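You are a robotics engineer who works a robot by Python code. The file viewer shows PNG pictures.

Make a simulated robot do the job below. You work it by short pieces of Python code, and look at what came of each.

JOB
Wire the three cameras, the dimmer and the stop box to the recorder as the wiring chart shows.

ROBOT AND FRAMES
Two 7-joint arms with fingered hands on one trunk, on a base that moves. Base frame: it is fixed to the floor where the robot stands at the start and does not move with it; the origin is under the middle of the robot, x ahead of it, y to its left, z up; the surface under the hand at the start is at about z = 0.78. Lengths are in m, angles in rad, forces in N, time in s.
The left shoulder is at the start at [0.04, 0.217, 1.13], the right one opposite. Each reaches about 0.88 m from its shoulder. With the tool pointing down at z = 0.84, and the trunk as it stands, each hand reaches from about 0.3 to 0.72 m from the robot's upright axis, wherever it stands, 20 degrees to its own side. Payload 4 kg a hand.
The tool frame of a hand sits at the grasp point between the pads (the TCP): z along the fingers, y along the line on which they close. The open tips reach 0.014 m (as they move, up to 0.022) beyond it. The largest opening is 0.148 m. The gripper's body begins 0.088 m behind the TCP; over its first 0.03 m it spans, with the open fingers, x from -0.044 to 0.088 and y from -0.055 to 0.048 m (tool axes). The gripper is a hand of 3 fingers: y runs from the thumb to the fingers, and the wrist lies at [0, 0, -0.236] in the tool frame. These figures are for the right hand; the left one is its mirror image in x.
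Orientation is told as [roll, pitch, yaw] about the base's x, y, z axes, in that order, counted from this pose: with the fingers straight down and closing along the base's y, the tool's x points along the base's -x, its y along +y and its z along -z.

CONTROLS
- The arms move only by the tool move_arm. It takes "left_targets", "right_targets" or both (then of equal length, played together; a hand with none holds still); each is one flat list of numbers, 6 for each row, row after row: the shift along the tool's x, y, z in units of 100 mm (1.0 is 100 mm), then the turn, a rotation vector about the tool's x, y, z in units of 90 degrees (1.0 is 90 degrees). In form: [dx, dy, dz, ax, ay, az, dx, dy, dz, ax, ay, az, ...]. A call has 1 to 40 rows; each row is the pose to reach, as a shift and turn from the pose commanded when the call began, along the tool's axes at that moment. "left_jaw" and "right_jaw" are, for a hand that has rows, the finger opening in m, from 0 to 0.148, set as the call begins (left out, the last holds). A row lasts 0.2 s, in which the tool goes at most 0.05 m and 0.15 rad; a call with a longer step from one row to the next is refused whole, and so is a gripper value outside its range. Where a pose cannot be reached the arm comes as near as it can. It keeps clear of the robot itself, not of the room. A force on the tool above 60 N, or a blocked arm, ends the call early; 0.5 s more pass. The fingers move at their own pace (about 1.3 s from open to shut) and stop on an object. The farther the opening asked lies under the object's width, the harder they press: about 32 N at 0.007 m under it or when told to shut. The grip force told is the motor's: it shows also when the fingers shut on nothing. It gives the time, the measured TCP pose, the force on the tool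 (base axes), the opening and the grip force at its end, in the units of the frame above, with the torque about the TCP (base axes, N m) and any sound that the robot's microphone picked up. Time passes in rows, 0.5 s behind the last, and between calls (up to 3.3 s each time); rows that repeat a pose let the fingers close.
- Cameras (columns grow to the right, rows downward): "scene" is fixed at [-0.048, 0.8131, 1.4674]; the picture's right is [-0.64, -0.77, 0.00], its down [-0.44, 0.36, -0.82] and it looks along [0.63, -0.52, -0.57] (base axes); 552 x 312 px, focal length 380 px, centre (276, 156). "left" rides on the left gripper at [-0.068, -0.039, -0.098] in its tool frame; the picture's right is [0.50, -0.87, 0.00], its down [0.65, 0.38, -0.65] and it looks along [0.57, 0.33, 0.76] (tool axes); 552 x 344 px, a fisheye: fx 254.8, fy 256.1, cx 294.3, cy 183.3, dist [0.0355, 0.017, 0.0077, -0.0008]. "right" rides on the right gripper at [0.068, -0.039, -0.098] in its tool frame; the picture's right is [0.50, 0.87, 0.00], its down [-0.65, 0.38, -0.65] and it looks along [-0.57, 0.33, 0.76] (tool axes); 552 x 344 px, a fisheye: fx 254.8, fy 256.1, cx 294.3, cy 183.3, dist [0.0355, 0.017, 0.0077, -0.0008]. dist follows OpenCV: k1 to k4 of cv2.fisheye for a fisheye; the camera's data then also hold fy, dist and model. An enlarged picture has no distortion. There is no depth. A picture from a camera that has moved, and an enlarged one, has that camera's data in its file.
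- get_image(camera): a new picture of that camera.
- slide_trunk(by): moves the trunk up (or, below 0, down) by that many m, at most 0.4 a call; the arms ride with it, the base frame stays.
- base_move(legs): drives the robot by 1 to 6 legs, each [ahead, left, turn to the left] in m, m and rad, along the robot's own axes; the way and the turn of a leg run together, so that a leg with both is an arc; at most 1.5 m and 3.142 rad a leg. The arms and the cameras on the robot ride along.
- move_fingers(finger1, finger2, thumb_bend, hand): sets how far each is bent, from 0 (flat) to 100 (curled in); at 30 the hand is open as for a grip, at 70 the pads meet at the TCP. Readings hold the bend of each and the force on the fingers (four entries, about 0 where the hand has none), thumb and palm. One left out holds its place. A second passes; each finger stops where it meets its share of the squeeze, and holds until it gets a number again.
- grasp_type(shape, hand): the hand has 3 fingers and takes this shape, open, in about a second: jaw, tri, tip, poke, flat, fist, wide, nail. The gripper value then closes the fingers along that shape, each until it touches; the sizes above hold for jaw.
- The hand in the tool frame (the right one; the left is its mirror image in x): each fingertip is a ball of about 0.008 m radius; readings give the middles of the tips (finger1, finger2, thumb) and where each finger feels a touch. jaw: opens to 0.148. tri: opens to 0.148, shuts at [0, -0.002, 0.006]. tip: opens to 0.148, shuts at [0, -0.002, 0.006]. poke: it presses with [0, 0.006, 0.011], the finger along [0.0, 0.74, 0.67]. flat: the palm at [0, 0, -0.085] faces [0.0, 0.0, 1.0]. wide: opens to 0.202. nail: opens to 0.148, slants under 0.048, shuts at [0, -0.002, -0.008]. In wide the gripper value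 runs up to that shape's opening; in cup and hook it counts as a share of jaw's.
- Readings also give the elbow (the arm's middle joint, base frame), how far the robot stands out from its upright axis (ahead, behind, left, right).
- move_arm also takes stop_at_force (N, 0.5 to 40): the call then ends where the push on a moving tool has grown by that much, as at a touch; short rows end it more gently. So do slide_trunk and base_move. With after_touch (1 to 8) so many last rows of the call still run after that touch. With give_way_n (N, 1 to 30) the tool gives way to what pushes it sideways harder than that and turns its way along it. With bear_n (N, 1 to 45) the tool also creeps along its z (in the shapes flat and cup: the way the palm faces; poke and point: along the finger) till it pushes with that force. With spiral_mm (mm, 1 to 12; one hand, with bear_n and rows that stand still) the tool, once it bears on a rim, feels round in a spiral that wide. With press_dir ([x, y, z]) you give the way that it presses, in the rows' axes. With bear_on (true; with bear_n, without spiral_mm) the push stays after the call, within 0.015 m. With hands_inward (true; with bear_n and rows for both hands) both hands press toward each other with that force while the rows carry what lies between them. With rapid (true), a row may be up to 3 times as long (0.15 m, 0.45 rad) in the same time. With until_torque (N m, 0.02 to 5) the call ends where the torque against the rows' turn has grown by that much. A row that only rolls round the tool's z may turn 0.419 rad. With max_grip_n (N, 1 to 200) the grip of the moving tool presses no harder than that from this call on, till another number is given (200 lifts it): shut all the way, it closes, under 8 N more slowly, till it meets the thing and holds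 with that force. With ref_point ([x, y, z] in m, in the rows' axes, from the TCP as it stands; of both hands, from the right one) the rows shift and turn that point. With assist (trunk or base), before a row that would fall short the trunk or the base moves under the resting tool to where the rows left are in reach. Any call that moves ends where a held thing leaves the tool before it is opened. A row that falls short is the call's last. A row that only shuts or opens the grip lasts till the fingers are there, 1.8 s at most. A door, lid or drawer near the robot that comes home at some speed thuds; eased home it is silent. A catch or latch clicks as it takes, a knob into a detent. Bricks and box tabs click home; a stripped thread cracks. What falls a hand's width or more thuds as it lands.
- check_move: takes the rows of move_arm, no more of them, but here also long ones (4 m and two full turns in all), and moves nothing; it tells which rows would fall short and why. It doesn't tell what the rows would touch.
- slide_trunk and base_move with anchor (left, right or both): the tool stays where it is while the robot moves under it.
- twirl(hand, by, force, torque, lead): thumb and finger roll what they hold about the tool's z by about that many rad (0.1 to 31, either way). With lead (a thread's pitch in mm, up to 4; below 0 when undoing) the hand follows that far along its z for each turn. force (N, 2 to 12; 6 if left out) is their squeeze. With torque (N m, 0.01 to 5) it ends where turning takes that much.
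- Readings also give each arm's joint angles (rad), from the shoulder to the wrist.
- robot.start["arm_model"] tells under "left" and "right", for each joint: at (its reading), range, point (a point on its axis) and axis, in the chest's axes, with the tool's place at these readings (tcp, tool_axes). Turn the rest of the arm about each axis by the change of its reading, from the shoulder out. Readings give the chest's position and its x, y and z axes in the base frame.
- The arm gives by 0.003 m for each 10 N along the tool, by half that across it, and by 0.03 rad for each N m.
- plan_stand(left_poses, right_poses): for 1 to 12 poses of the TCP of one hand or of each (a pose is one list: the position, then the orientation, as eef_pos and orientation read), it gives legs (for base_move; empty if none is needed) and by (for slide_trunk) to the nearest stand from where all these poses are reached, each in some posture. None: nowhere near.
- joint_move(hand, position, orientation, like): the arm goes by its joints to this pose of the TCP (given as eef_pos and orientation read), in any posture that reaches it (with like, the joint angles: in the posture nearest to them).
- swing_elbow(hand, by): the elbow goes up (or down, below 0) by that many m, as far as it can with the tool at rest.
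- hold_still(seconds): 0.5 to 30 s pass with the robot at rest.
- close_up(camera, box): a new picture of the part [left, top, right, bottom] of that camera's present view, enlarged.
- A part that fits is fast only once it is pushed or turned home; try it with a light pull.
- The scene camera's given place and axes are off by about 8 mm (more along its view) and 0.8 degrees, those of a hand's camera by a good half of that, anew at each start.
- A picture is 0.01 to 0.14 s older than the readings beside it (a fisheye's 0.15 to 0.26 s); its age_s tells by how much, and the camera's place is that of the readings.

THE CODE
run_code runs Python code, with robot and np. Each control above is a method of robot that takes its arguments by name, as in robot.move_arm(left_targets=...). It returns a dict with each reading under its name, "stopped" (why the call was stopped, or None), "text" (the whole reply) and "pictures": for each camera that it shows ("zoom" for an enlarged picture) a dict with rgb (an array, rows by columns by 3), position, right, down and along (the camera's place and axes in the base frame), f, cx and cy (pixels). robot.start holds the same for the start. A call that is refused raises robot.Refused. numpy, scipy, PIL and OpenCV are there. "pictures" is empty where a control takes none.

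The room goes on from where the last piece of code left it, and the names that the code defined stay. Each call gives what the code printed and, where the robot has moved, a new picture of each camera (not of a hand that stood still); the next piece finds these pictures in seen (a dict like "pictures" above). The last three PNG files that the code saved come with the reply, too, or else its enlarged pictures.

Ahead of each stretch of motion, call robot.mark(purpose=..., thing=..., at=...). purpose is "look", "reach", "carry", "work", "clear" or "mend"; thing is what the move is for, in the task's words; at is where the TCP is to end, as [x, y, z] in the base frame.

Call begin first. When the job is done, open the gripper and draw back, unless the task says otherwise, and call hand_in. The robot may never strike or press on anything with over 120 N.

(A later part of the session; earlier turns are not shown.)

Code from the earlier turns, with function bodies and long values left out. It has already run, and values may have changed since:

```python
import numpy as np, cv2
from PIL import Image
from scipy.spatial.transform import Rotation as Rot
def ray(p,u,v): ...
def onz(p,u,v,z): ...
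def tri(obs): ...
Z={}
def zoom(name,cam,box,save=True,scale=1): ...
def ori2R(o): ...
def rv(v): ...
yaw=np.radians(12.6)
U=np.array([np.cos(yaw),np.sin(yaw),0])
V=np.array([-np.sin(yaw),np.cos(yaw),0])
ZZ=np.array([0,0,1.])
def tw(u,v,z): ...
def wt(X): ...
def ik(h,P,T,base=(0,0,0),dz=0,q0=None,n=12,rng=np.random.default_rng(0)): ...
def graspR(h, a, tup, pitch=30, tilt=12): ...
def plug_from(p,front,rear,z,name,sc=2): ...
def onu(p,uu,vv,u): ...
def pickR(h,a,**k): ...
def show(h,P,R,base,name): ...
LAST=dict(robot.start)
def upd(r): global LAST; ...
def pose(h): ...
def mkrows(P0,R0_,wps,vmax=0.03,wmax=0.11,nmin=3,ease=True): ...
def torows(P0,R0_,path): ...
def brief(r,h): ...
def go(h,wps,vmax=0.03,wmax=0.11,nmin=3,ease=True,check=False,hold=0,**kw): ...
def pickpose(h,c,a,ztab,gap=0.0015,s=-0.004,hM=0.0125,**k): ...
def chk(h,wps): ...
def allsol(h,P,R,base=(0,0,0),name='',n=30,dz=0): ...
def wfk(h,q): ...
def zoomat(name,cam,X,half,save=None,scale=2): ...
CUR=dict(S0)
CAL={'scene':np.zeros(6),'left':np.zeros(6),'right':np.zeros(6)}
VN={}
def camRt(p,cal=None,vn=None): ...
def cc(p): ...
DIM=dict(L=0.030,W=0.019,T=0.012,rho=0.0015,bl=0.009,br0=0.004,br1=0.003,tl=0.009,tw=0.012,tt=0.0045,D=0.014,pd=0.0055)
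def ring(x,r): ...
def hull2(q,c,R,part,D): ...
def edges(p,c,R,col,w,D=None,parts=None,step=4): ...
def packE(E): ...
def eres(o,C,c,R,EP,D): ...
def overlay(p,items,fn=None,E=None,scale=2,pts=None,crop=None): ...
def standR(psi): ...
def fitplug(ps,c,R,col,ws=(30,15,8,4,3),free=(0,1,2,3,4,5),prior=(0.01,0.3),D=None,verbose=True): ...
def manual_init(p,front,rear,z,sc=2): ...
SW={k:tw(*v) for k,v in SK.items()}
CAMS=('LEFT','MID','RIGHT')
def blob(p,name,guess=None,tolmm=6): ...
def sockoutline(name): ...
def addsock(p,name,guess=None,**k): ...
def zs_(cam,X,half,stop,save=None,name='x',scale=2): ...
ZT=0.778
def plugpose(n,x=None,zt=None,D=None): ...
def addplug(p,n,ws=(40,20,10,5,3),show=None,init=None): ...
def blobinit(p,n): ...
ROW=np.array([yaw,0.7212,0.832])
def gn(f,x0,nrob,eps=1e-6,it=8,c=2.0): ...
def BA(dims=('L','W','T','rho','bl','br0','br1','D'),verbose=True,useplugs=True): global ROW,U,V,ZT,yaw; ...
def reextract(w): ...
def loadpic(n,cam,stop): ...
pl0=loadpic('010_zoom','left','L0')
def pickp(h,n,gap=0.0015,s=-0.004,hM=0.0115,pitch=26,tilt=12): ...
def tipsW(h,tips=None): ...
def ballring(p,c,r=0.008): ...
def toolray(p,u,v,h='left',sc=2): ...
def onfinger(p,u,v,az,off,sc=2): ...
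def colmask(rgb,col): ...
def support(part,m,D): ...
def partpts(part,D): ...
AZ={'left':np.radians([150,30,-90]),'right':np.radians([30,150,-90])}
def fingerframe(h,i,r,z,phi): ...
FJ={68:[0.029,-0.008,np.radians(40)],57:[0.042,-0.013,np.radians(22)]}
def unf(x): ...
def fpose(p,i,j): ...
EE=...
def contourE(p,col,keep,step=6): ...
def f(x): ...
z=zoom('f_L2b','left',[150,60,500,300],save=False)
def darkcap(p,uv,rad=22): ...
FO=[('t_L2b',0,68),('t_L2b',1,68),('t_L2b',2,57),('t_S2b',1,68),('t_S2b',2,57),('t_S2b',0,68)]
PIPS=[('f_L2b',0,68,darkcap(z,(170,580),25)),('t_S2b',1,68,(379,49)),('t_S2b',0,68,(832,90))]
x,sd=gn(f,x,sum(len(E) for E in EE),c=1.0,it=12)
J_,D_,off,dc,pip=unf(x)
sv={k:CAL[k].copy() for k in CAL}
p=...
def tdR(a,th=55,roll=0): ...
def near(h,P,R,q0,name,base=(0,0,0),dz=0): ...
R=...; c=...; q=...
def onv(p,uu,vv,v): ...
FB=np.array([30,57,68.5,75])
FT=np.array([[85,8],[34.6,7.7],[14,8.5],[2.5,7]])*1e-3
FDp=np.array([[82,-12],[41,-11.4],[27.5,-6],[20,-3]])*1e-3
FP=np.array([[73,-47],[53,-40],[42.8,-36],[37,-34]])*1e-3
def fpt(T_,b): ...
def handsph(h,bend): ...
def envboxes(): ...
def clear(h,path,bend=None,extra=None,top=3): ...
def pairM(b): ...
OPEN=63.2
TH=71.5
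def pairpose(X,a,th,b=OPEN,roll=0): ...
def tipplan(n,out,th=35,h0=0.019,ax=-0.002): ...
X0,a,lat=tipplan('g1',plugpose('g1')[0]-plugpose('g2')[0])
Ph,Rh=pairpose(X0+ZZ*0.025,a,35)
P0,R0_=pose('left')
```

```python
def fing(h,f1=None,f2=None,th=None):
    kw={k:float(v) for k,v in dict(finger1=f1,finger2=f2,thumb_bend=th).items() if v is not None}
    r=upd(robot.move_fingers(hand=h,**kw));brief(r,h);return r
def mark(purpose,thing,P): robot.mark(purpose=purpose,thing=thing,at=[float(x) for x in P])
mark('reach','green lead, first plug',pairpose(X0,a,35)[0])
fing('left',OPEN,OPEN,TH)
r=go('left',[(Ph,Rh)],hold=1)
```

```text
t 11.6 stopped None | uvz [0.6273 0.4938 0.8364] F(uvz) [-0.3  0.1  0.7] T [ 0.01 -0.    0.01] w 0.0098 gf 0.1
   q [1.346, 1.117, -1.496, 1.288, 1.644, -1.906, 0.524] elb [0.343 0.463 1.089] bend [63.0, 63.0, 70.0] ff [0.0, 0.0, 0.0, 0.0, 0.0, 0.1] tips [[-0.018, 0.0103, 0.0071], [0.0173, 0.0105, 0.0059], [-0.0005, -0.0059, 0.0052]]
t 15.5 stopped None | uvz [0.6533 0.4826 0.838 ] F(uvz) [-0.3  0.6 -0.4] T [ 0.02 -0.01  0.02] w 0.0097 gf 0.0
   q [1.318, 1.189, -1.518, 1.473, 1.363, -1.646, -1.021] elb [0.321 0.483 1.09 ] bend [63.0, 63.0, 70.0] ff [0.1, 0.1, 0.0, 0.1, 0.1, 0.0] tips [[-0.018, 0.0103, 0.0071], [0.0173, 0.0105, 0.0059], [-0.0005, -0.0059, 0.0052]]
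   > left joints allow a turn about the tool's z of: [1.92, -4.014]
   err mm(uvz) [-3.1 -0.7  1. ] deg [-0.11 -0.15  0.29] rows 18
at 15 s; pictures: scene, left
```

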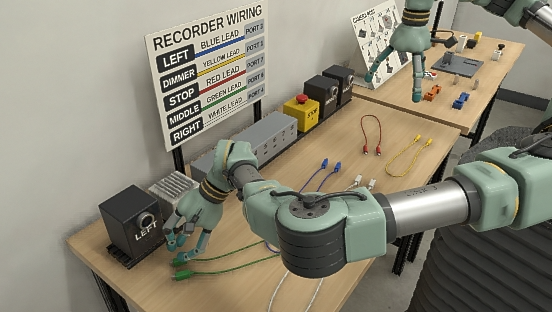

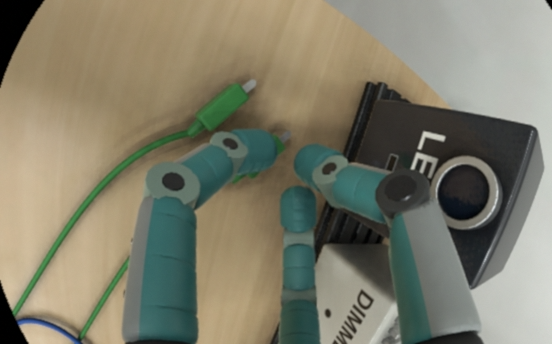

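```python
CUR.update(seen)
z=zs_('left',plugpose('g2')[0],45,'L3',name='g2_L3');addplug(z,'g2',ws=(25,12,5,3))
z=zs_('left',SW['DIM'],28,'L3');addsock(z,'DIM')
BA(verbose=False);reextract(3);BA()
def vtips(h,bend=None):
    P_,R_=pose(h);return [R_@s[1]+P_ for s in handsph(h,bend or LAST[h+'_bend']) if s[0].endswith('tip')]
z=zs_('left',plugpose('g1')[0],70,'L3',name='g1_L3')
overlay(z,[(*plugpose(n),'g') for n in('g1','g2')],'a',pts=[ballring(z,c,0.01) for c in vtips('left',[63.2,63.2,71])])
z=zs_('scene',plugpose('g1')[0]+ZZ*0.02,26,None,name='g1_S3')
_=overlay(z,[(*plugpose(n),'g') for n in('g1','g2')],'b',pts=[ballring(z,c,0.01) for c in vtips('left',[63.2,63.2,71])])
```

```text
fit n [233] med px 0.33 sd(mm,deg) [0.03 0.17 0.03 0.05]
  sock DIM left (array([282.3, 272.5]), array([  3.5, -13.9]))
scene [-5.4  0.7  4.1] [-0.23  0.15 -0.18] sd [2.6 2.9 2.1]
left [-2.  -2.6  1.4] [-0.29 -0.1   0.15] sd [0.6 1.2 1.4]
right [ 4.   0.1 -7.3] [ 0.03  0.37 -0.03] sd [2.  1.7 2. ]
row yaw 13.39 u 0.7195 z 0.8342 table 0.7786 sd [0.0027 0.0015 0.0017 0.0018]
{'LEFT': [0.7196, 0.5082, 0.8343], 'DIM': [0.7194, 0.3878, 0.8342], 1: [0.7195, 0.2712, 0.8342], 3: [0.7195, 0.1826, 0.8342], 4: [0.7195, 0.1383, 0.8342], 6: [0.7195, 0.0498, 0.8342], 7: [0.7195, 0.0055, 0.8342], 'STOP': [0.7195, -0.1557, 0.8342], 'MID': [0.7195, -0.2768, 0.8342], 'RIGHT': [0.7195, -0.3988, 0.8342], 2: [0.7195, 0.2269, 0.8342], 5: [0.7195, 0.0941, 0.8342], 8: [0.7195, -0.0388, 0.8342]}
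{'L': 29.95, 'W': 17.01, 'T': 11.98, 'rho': 1.99, 'bl': 10.11, 'br0': 4.05, 'br1': 2.64, 'D': 12.93}
sock rms 0.51 max 3.32 plug [('g1', 'l', 0.52), ('g2', 'l', 0.32), ('g1', 's', 0.31), ('g2', 's', 0.21), ('b1', 'r', 0.21), ('b2', 'r', 0.22), ('b1', 's', 0.15), ('w1', 'r', 0.15), ('w2', 'r', 0.13), ('r1', 'r', 0.15), ('r2', 'r', 0.26), ('g1', 'l', 0.22), ('g2', 'l', 0.21), ('g2', 'l', 0.69), ('g2', 'l', 0.45)]
{'L0': ([-0.0, -0.0, -0.2], [0.04, -0.06, -0.01]), 'L1': ([0.1, -0.1, 0.2], [-0.02, 0.0, 0.11]), 'L2': ([-0.0, -0.2, 0.2], [-0.01, -0.01, 0.13]), 'L3': ([-0.1, 0.3, -0.2], [-0.03, 0.05, -0.22]), 'R0': ([0.1, 0.0, -0.1], [0.0, 0.03, -0.0])}
at 15 s; pictures: a.png, b.png
```

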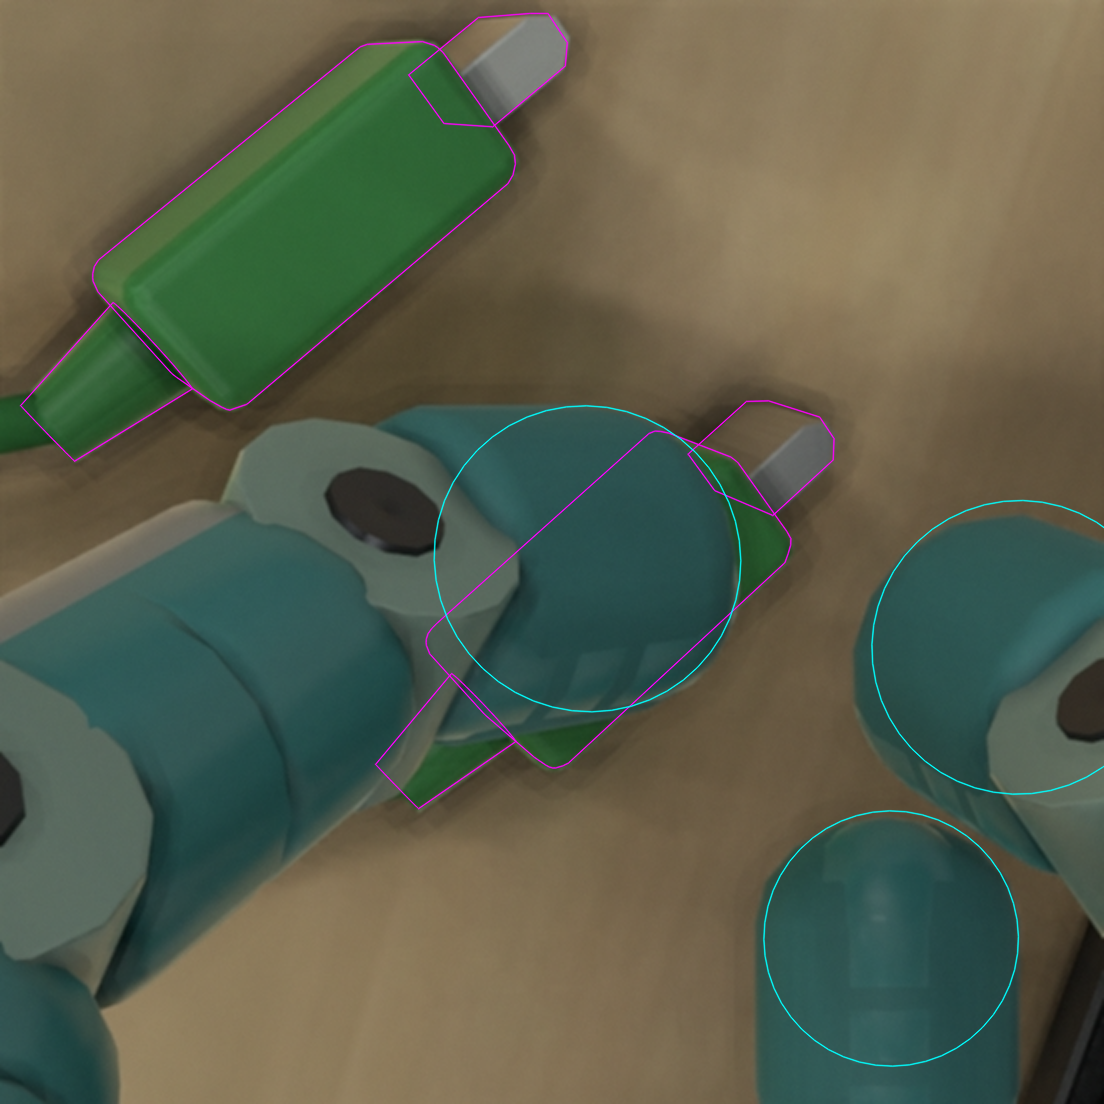

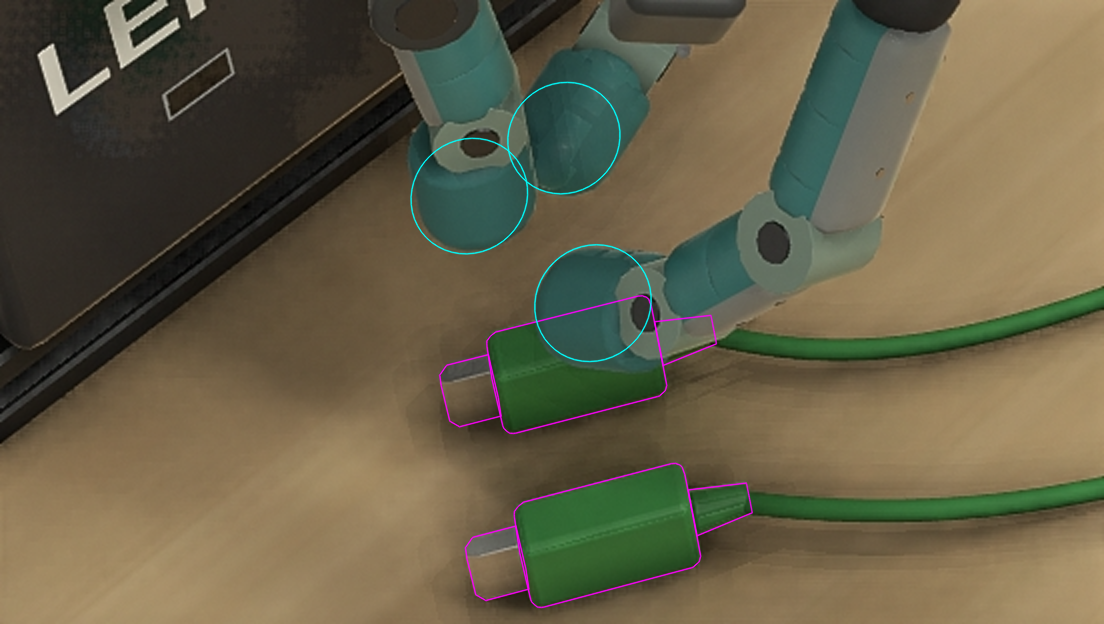

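```python
VSIG=[0.0004,0.003]
DIM.update(L=0.03,W=0.017,T=0.012,rho=0.002,bl=0.0101,br0=0.004,br1=0.0026,D=0.013)
_BA=BA
def BA(verbose=True): _BA(dims=(),verbose=verbose)
BA()
def line(A,B,n): return [(A[0]+(B[0]-A[0])*t,A[1]@rv(Rot.from_matrix(A[1].T@B[1]).as_rotvec()*t)) for t in np.arange(1,n+1)/n]
def play(h,path,**kw):
    P0,R0_=pose(h);assert len(path)<=40
    r=upd(robot.move_arm(**{h+'_targets':torows(P0,R0_,path)},**kw));brief(r,h)
    P1,R1=pose(h);print('   err mm(uvz)',(wt(P1-path[-1][0])*1000).round(1),'deg',np.degrees(Rot.from_matrix(path[-1][1].T@R1).as_rotvec()).round(2),'rows',len(path));return r
def tippath(h,X0,a,lat,th=35):
    A=pairpose(X0,a,th);p=mkrows(*pose(h),[A],vmax=0.009,wmax=0.1,nmin=2)
    for dl,dz in[(0.001,0),(0.004,0.0015),(0.007,0.003),(0.010,0.0043),(0.013,0.005),(0.016,0.0055),(0.016,0.0055)]: p.append(pairpose(X0+lat*dl+ZZ*dz,a,th))
    return p
X0,a,lat=tipplan('g1',plugpose('g1')[0]-plugpose('g2')[0])
path=tippath('left',X0,a,lat);clear('left',path)
mark('work','green lead, first plug: lay it on its wide side',path[-1][0])
r=play('left',path)
CUR.update(r['pictures'])
z=zs_('left',plugpose('g1')[0]+lat*0.01,70,'L4','a',name='g1_L4')
z=zs_('scene',plugpose('g1')[0]+ZZ*0.01,26,None,'b',name='g1_S4')
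```

```text
scene [-4.5  0.5  4.1] [-0.25  0.06 -0.25] sd [2.7 2.8 1.4]
left [-2.4 -2.8  1.8] [-0.18 -0.01  0.08] sd [0.6 1.2 1.5]
right [ 3.5  0.6 -6.3] [ 0.04  0.31 -0.07] sd [1.9 1.7 1.9]
row yaw 13.49 u 0.7207 z 0.8333 table 0.7779 sd [0.0029 0.0015 0.0017 0.0017]
{'LEFT': [0.7208, 0.5074, 0.8334], 'DIM': [0.7208, 0.3868, 0.8333], 1: [0.7207, 0.27, 0.8333], 3: [0.7207, 0.1814, 0.8333], 4: [0.7207, 0.1371, 0.8333], 6: [0.7207, 0.0485, 0.8333], 7: [0.7207, 0.0043, 0.8334], 'STOP': [0.7207, -0.1571, 0.8334], 'MID': [0.7208, -0.2783, 0.8333], 'RIGHT': [0.7208, -0.4003, 0.8334], 2: [0.7207, 0.2257, 0.8333], 5: [0.7207, 0.0928, 0.8333], 8: [0.7207, -0.04, 0.8334]}
{}
sock rms 0.19 max 0.63 plug [('g1', 'l', 0.68), ('g2', 'l', 0.29), ('g1', 's', 0.3), ('g2', 's', 0.2), ('b1', 'r', 0.22), ('b2', 'r', 0.21), ('b1', 's', 0.16), ('w1', 'r', 0.13), ('w2', 'r', 0.13), ('r1', 'r', 0.16), ('r2', 'r', 0.26), ('g1', 'l', 0.25), ('g2', 'l', 0.28), ('g2', 'l', 0.74), ('g2', 'l', 0.45)]
{'L0': ([0.0, 0.0, -0.1], [0.05, -0.06, -0.03]), 'L1': ([-0.0, 0.0, 0.1], [-0.03, -0.01, 0.18]), 'L2': ([-0.0, -0.2, 0.2], [-0.01, -0.01, 0.2]), 'L3': ([-0.0, 0.1, -0.1], [-0.07, 0.08, -0.32]), 'R0': ([0.1, 0.0, -0.1], [0.01, 0.11, -0.03])}
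   clearance mm: [('table', np.float64(8.9), 'f1tip', 3), ('rail', np.float64(15.7), 'f2tip', 9), ('LEFTlens', np.float64(19.4), 'thpip', 9)]
t 17.8 stopped None | uvz [0.6701 0.4766 0.8147] F(uvz) [-0.4 -0.   0.3] T [-0.   -0.01  0.02] w 0.0098 gf 0.0
   q [1.276, 1.119, -1.515, 1.37, 1.314, -1.573, -1.045] elb [0.336 0.465 1.077] bend [63.0, 63.0, 70.0] ff [0.0, 0.1, 0.1, 0.1, 0.0, 0.1] tips [[-0.018, 0.0103, 0.0071], [0.0173, 0.0105, 0.0059], [-0.0005, -0.0059, 0.0052]]
   > left joints allow a turn about the tool's z of: [1.92, -4.014]
   err mm(uvz) [ 1.2 -1.4 -1.1] deg [ 0.07  0.12 -0.32] rows 11
at 18 s; pictures: scene, left, a.png, b.png
```

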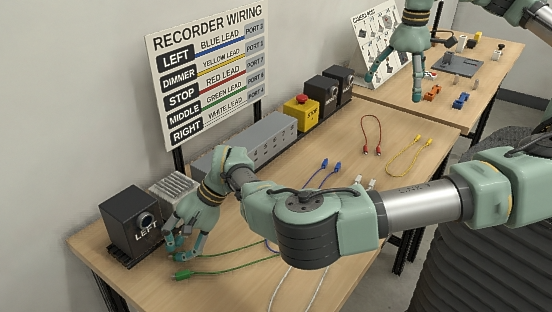

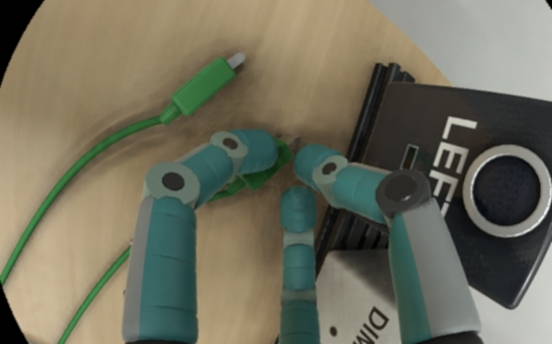

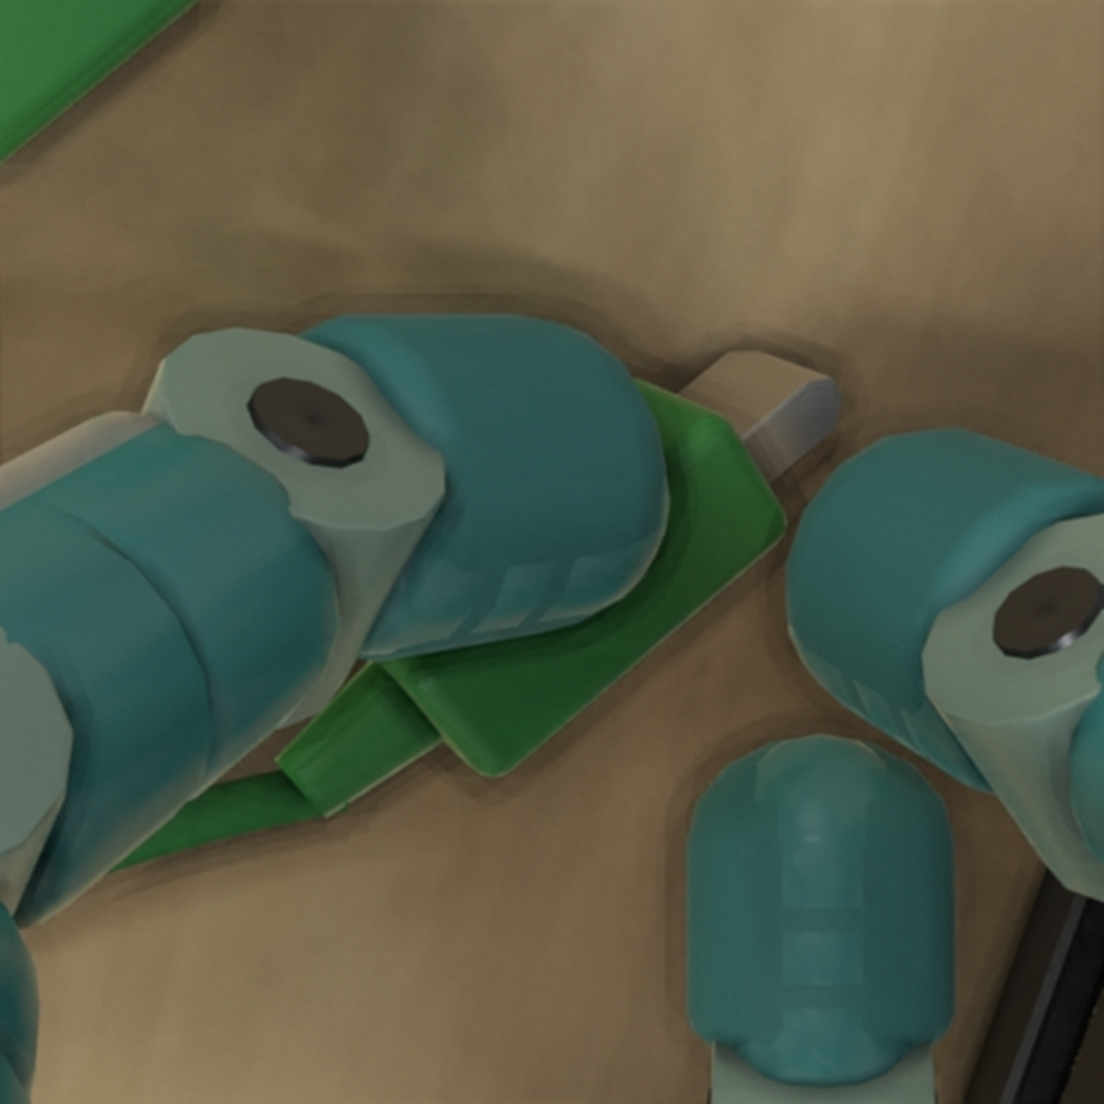

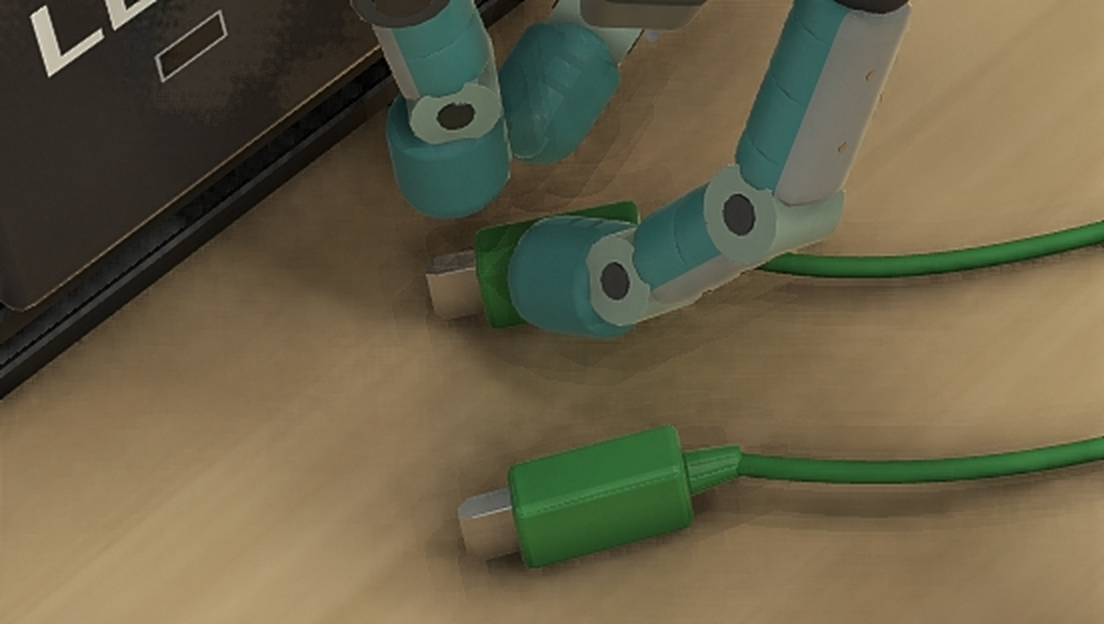

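```python
def locstop(stop,obs,verbose=True):
    # refine the pose noise of one hand-camera stop from known things: obs = list of (p,'sock',name,px) or (p,'plug',c,R,col)
    cam=obs[0][0]['cam'];VN[stop]=VN.get(stop,np.zeros(6))
    for w in(14,6,3):
        EPs=[packE(edges(o[0],o[2],o[3],o[4],w)) if o[1]=='plug' else None for o in obs]
        def f(x):
            r=[]
            for o,EP in zip(obs,EPs):
                p=o[0];oo,C=camRt(p,CAL[cam],x)
                if o[1]=='plug': r.append(eres(oo,C,o[2],o[3],EP,DIM)/(np.linalg.norm(o[2]-oo)/p['f'])/3)
                else:
                    y=C.T@(SW[o[2]]-oo);r.append((y[:2]/y[2]*p['f']+[p['cx'],p['cy']]-o[3])/0.7)
            return np.concatenate(r+[x/np.r_[[0.0006]*3,[0.003]*3]])
        VN[stop],sd=gn(f,VN[stop],len(f(VN[stop]))-6,it=5,c=1.0)
    if verbose: print('  stop',stop,(VN[stop][:3]*1000).round(2),np.degrees(VN[stop][3:]).round(2))
z=zs_('left',plugpose('g2')[0],45,'L4',name='g2_L4');addplug(z,'g2',ws=(25,12,5,3))
z=zs_('left',SW['LEFT'],28,'L4');addsock(z,'LEFT')
z=zs_('left',SW['DIM'],28,'L4');addsock(z,'DIM')
BA()
c,R=plugpose('g1');best=None
sg=np.sign(np.cross(ZZ,lat)@a)
for ang in(10,20,30):
  for sl in(0.003,0.007):
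    Rr=rv(np.cross(ZZ,lat)*np.radians(ang));piv=c+lat*0.006-ZZ*0.0085
    c1,R1,Es=fitplug([Z['g1_L4'],Z['g1_S4']],piv+Rr@(c-piv)+lat*sl,Rr@R,'g',ws=(14,8,4,3),verbose=False)
    n=sum(len(E) for E in Es);sc=sum((np.abs(eres(*camRt(p),c1,R1,packE(E),DIM))<0.0002).sum() for p,E in zip([Z['g1_L4'],Z['g1_S4']],Es))
    if best is None or sc>best[0]: best=(sc,c1,R1,Es)
sc,c1,R1,Es=best;print(sc,'shift lat/ax/z',(c1-c)@lat,(c1-c)@a,(c1-c)[2],'rot',np.degrees(Rot.from_matrix(R.T@R1).as_rotvec()))
print('finger centre in plug frame',[(R1.T@(t-c1)*1000).round(1) for t in vtips('left',[63.2,63.2,71])],'read',[(R1.T@(t-c1)*1000).round(1) for t in tipsW('left')])
overlay(Z['g1_L4'],[(c1,R1,'g')],'a',Es[0]);_=overlay(Z['g1_S4'],[(c1,R1,'g')],'b',Es[1])
```

```text
fit n [265] med px 0.40 sd(mm,deg) [0.02 0.12 0.01 0.03]
  sock LEFT left None
  sock DIM left (array([338.6, 465.3]), array([10.7, 27.6]))
scene [-3.8  0.3  4.9] [-0.25  0.04 -0.26] sd [2.6 2.8 1.4]
left [-3.  -3.   1.7] [-0.16  0.04  0.12] sd [0.5 1.2 1.4]
right [ 2.9  0.7 -6.2] [ 0.04  0.31 -0.08] sd [1.8 1.7 1.9]
row yaw 13.52 u 0.7209 z 0.8334 table 0.7779 sd [0.0028 0.0014 0.0017 0.0017]
{'LEFT': [0.721, 0.5064, 0.8334], 'DIM': [0.721, 0.3859, 0.8334], 1: [0.7209, 0.2691, 0.8334], 3: [0.7209, 0.1806, 0.8334], 4: [0.7209, 0.1363, 0.8334], 6: [0.7209, 0.0477, 0.8334], 7: [0.7209, 0.0034, 0.8334], 'STOP': [0.7209, -0.1579, 0.8334], 'MID': [0.721, -0.2791, 0.8333], 'RIGHT': [0.721, -0.401, 0.8334], 2: [0.7209, 0.2249, 0.8334], 5: [0.7209, 0.092, 0.8334], 8: [0.7209, -0.0408, 0.8334]}
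{}
sock rms 0.18 max 0.73 plug [('g1', 'l', 0.73), ('g2', 'l', 0.31), ('g1', 's', 0.31), ('g2', 's', 0.2), ('b1', 'r', 0.22), ('b2', 'r', 0.21), ('b1', 's', 0.16), ('w1', 'r', 0.13), ('w2', 'r', 0.13), ('r1', 'r', 0.16), ('r2', 'r', 0.26), ('g1', 'l', 0.26), ('g2', 'l', 0.33), ('g2', 'l', 0.7), ('g2', 'l', 0.5), ('g2', 'l', 0.47)]
{'L0': ([0.1, 0.0, -0.1], [0.05, -0.02, -0.01]), 'L1': ([-0.0, 0.2, -0.1], [-0.08, -0.04, 0.11]), 'L2': ([0.0, -0.1, 0.0], [-0.05, -0.07, 0.13]), 'L3': ([0.2, 0.8, 0.3], [-0.15, 0.08, -0.4]), 'L4': ([-0.3, -1.0, -0.1], [0.17, 0.06, 0.21]), 'R0': ([0.1, 0.0, -0.1], [0.01, 0.11, -0.03])}
108 shift lat/ax/z 0.012135111703573374 -0.0004100585167736218 0.0010529460536299329 rot [-2.98   -1.9062  2.215 ]
finger centre in plug frame [array([ -1.4,  14.4, -10.8]), array([ 0. , 12.5, 29.8]), array([17.1, 25.2,  9.4])] read [array([-0.7, 16. , -8.4]), array([-0.2, 15.2, 26.9]), array([12.5, 25.5,  9.1])]
at 18 s; pictures: a.png, b.png
```

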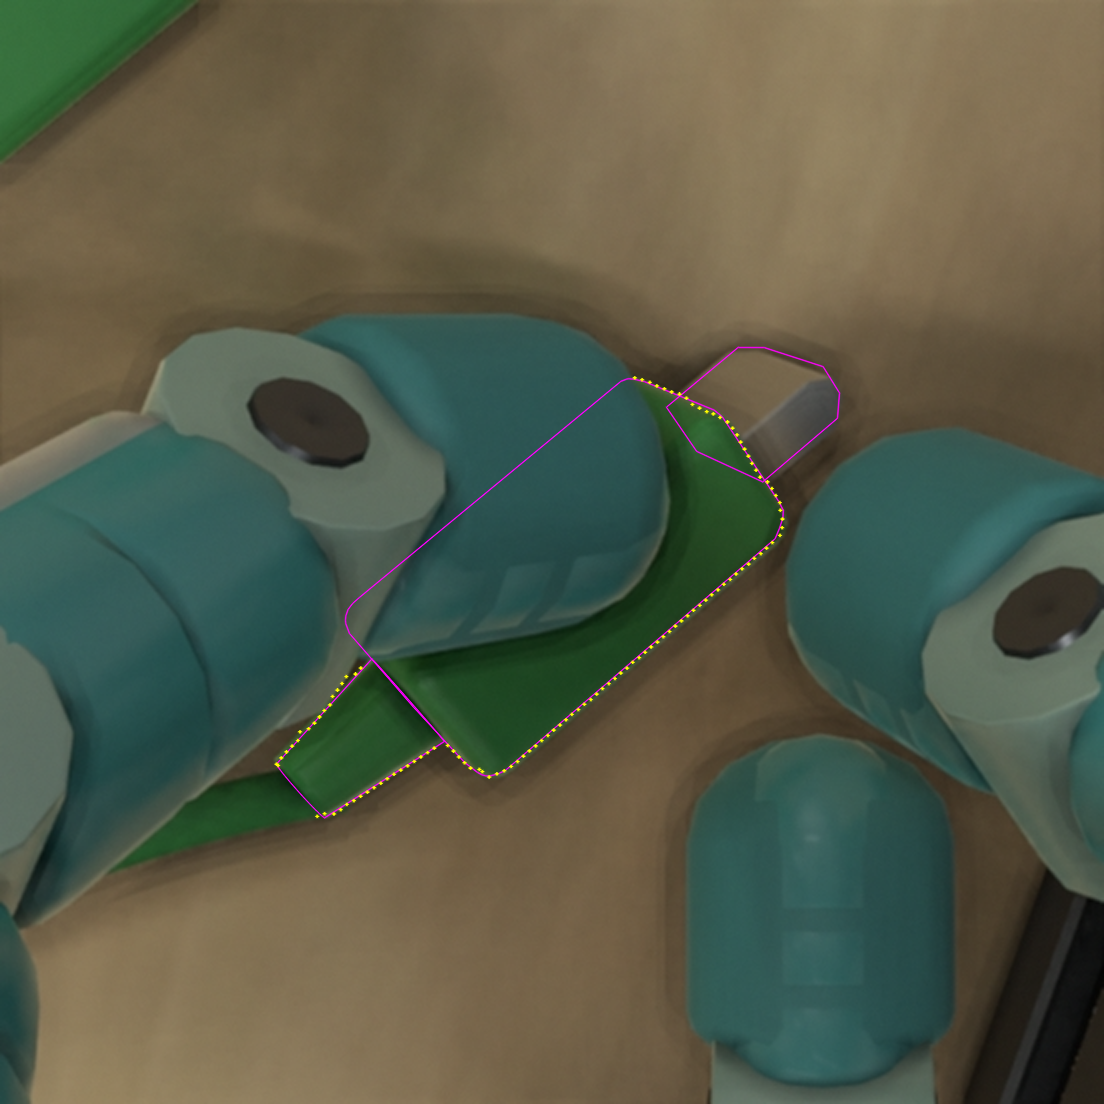

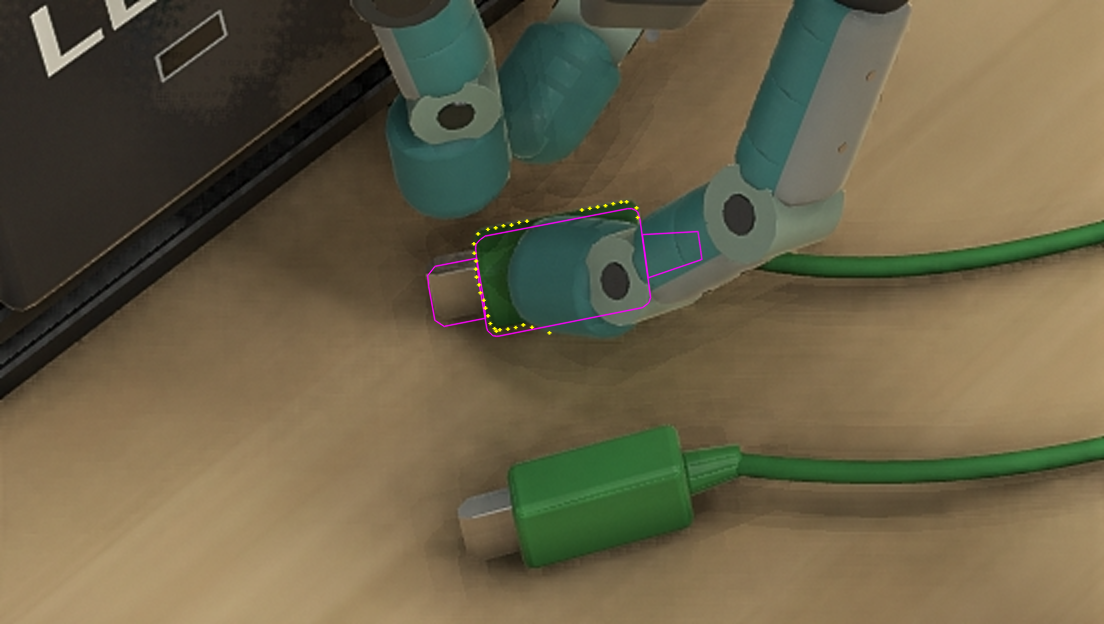

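```python
def camintool(p):
    P_,R_=p['tcp'];C=np.stack([p['right'],p['down'],p['along']],1);return R_.T@(p['position']-P_),R_.T@C
pl0['tcp']=(np.array(robot.start['left_eef_pos']),ori2R(robot.start['left_orientation']))
Cn=camintool(pl0)[1]
for p in[pl0,Z['g_L1'],Z['g_L2'],Z['t_L2b'],Z['g2_L3'],Z['g2_L4']]:
    t,C=camintool(p);print(p['stop'],(t*1000).round(2),np.degrees(Rot.from_matrix(Cn.T@C).as_rotvec()).round(2),p['age_s'])
print(Cn)
p=seen['left'];print(p['position'],Z['g2_L4']['position'],p['along'],Z['g2_L4']['along'])
def fitflat(ps,c,R,col,mode,ws=(12,6,3),roll0=0,lat=None):
    # plug on the table: mode 'stand' (may lean), 'flat' or 'round'
    x=np.r_[c[0],c[1],np.arctan2(R[1,0],R[0,0]),roll0,0.]
    def un(x):
        Rr=standR(x[2])@rv([x[3]+(np.pi/2 if mode=='flat' else 0),0,0])
        hz=DIM['D']/2 if mode=='round' else support('box',(Rr.T@ZZ)[None],DIM)[0]
        return np.array([x[0],x[1],ZT+hz+x[4]]),Rr
    for w in ws:
        c1,R1=un(x);Es=[edges(p,c1,R1,col,w if p['cam']!='scene' else max(3,w/2),step=4 if p['cam']!='scene' else 2) for p in ps];EPs=[packE(E) for E in Es];cams=[camRt(p) for p in ps]
        def f(x):
            c1,R1=un(x)
            return np.concatenate([eres(o,C,c1,R1,EP,DIM)/(np.linalg.norm(c-o)/p['f'])/max(1,w/5) for (o,C),EP,p in zip(cams,EPs,ps)]+[[x[4]/0.0005,(x[3]-roll0)/(0.3 if mode=='stand' else 0.01)]])
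        x,sd=gn(f,x,len(f(x))-2,it=6,c=0.7)
    c1,R1=un(x);r=f(x);print('  flat fit uvz',wt(c1),'yaw %.1f roll %.1f dz %.1f'%(np.degrees(x[2]-yaw),np.degrees(x[3]),x[4]*1000),'n',[len(E) for E in Es],'med %.2f'%np.median(np.abs(r)))
    return c1,R1,Es
for ps in([Z['g1_L4']],[Z['g1_S4']],[Z['g1_L4'],Z['g1_S4']]):
    c2,R2,Es=fitflat(ps,c1,R1,'g','stand');print('   lat',(c2-c)@lat)
print([(R2.T@(t-c2)*1000).round(1) for t in tipsW('left')])
overlay(Z['g1_L4'],[(c2,R2,'g')],'a',Es[0]);_=overlay(Z['g1_S4'],[(c2,R2,'g')],'b',Es[1])
```

```text
L0 [-67.68 -39.59 -95.62] [ 0.  0. -0.] 0.239
L1 [-67.8  -39.19 -95.72] [0.16 0.11 0.01] 0.222
L2 [-69.   -39.69 -96.54] [ 0.06  0.08 -0.1 ] 0.239
L2 [-69.   -39.69 -96.54] [ 0.06  0.09 -0.1 ] 0.215
L3 [-67.97 -38.65 -95.89] [ 0.09  0.04 -0.  ] 0.217
L4 [-68.59 -39.22 -96.54] [0.01 0.   0.02] 0.231
[[ 0.4999  0.6551  0.5665]
 [-0.8661  0.3781  0.327 ]
 [-0.0001 -0.6542  0.7563]]
[0.4675 0.6221 0.9159] [0.4675 0.6221 0.9159] [ 0.5929 -0.0432 -0.8041] [ 0.5929 -0.0432 -0.8041]
  flat fit uvz [0.6614 0.4783 0.7868] yaw 53.1 roll -1.3 dz 0.4 n [118] med 0.22
   lat 0.012320264625921507
  flat fit uvz [0.6632 0.4769 0.7868] yaw 53.3 roll -7.7 dz -0.0 n [71] med 0.31
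   lat 0.014616325037697896
  flat fit uvz [0.6614 0.4778 0.7879] yaw 50.2 roll -10.0 dz 1.0 n [114, 67] med 1.01
   lat 0.012592312770206907
[array([-1.6, 16.4, -6.9]), array([ 1.1, 11.3, 28. ]), array([12.2, 24.4, 10.9])]
at 18 s; pictures: a.png, b.png
```

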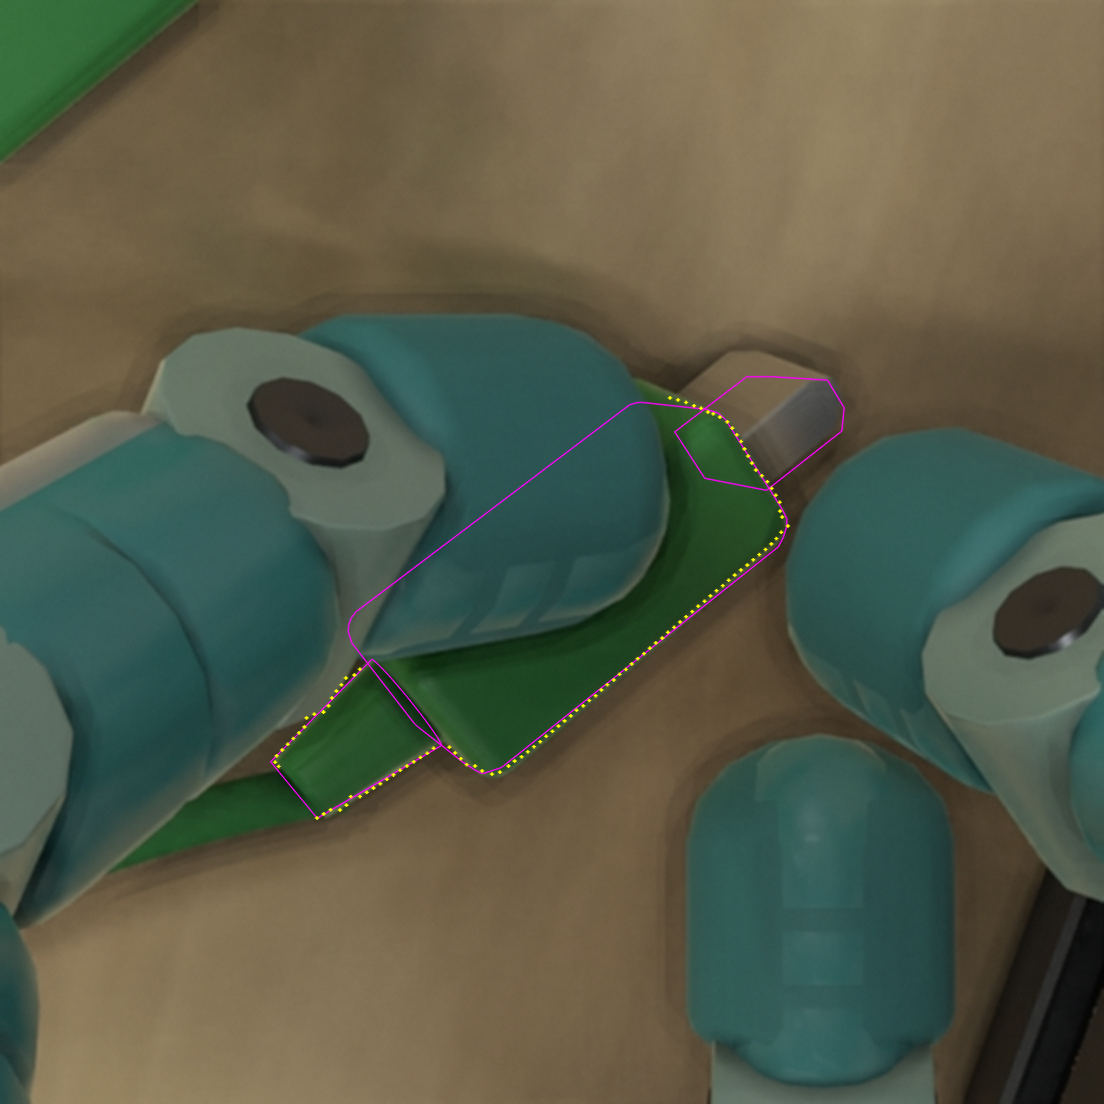

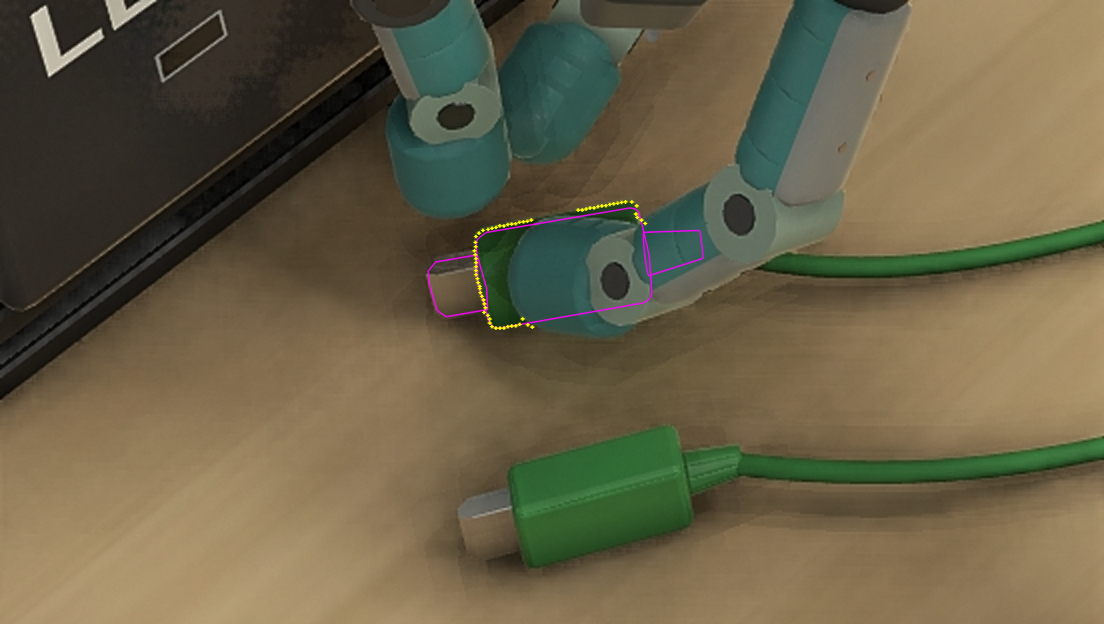

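```python
def settle(h='left',s=0.5):
    r=upd(robot.hold_still(seconds=s));brief(r,h)
    for k in('scene',h): CUR[k]=robot.get_image(camera=k)['pictures'][k]
    return r
settle()
z=zs_('left',plugpose('g2')[0],45,'L5',name='g2_L5');addplug(z,'g2',ws=(12,5,3))
z=zs_('left',SW['DIM'],28,'L5');addsock(z,'DIM')
BA()
print(camintool(z)[0]*1000)
z=zs_('left',c2,70,'L5',name='g1_L5');z=zs_('scene',c2,26,None,name='g1_S5')
for ps in([Z['g1_L5']],[Z['g1_S5']],[Z['g1_L5'],Z['g1_S5']]):
    c2,R2,Es=fitflat(ps,c1+lat*0.001,R1,'g','stand',ws=(20,10,5,3));print('   lat',(c2-c)@lat)
print([(R2.T@(t-c2)*1000).round(1) for t in tipsW('left')])
overlay(Z['g1_L5'],[(c2,R2,'g')],'a',Es[0]);_=overlay(Z['g1_S5'],[(c2,R2,'g'),(*plugpose('g2'),'g')],'b',Es[1])
```

```text
t 18.3 stopped None | uvz [0.6703 0.4764 0.8149] F(uvz) [ 0.5 -0.2  0.2] T [-0.05  0.    0.  ] w 0.0098 gf 0.1
   q [1.278, 1.119, -1.515, 1.37, 1.314, -1.571, -1.045] elb [0.336 0.464 1.077] bend [63.0, 63.0, 70.0] ff [0.1, 0.0, 0.0, 0.0, 0.0, 0.0] tips [[-0.018, 0.0103, 0.0071], [0.0173, 0.0105, 0.0059], [-0.0005, -0.0059, 0.0052]]
  fit n [267] med px 0.41 sd(mm,deg) [0.02 0.12 0.01 0.04]
  sock DIM left (array([297.6, 360.7]), array([-11.8,   7.6]))
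scene [-3.4  0.2  4.6] [-0.25  0.01 -0.29] sd [2.6 2.8 1.4]
left [-2.8 -2.9  1.7] [-0.09  0.08  0.13] sd [0.5 1.2 1.4]
right [ 2.7  0.8 -6.1] [ 0.04  0.33 -0.11] sd [1.8 1.6 1.9]
row yaw 13.56 u 0.7211 z 0.8334 table 0.7779 sd [0.0028 0.0014 0.0017 0.0017]
{'LEFT': [0.7211, 0.5061, 0.8335], 'DIM': [0.7211, 0.3856, 0.8334], 1: [0.7211, 0.2688, 0.8334], 3: [0.7211, 0.1802, 0.8334], 4: [0.7211, 0.1359, 0.8334], 6: [0.7211, 0.0474, 0.8334], 7: [0.7211, 0.0031, 0.8334], 'STOP': [0.7211, -0.1583, 0.8334], 'MID': [0.7211, -0.2795, 0.8334], 'RIGHT': [0.7211, -0.4014, 0.8335], 2: [0.7211, 0.2245, 0.8334], 5: [0.7211, 0.0916, 0.8334], 8: [0.7211, -0.0412, 0.8334]}
{}
sock rms 0.23 max 0.87 plug [('g1', 'l', 0.7), ('g2', 'l', 0.31), ('g1', 's', 0.3), ('g2', 's', 0.19), ('b1', 'r', 0.22), ('b2', 'r', 0.21), ('b1', 's', 0.16), ('w1', 'r', 0.14), ('w2', 'r', 0.13), ('r1', 'r', 0.16), ('r2', 'r', 0.26), ('g1', 'l', 0.26), ('g2', 'l', 0.31), ('g2', 'l', 0.7), ('g2', 'l', 0.42), ('g2', 'l', 0.5), ('g2', 'l', 0.46)]
{'L1': ([-0.0, 0.2, -0.1], [-0.09, -0.06, 0.1]), 'L2': ([0.0, -0.1, -0.1], [-0.05, -0.08, 0.12]), 'L3': ([0.1, 0.7, 0.0], [-0.17, -0.03, -0.44]), 'L4': ([-0.6, -1.3, -0.4], [0.13, 0.02, 0.16]), 'L5': ([0.5, 0.3, 0.7], [0.15, 0.22, 0.19]), 'R0': ([0.0, 0.0, -0.1], [0.01, 0.12, -0.04])}
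[-68.4075 -39.2938 -96.5263]
  flat fit uvz [0.6632 0.4768 0.7867] yaw 52.6 roll -3.4 dz 0.0 n [117] med 0.46
   lat 0.014034896407444595
  flat fit uvz [0.663  0.4768 0.7867] yaw 52.6 roll -5.4 dz -0.0 n [71] med 0.22
   lat 0.013920792243868954
  flat fit uvz [0.6633 0.4768 0.7865] yaw 52.5 roll -3.6 dz -0.2 n [115, 71] med 0.38
   lat 0.01418987117874214
[array([ -1.6,  17.2, -10.2]), array([-0.3, 16.1, 25.1]), array([11.6, 27.2,  7.1])]
at 18 s; pictures: scene, a.png, b.png
```

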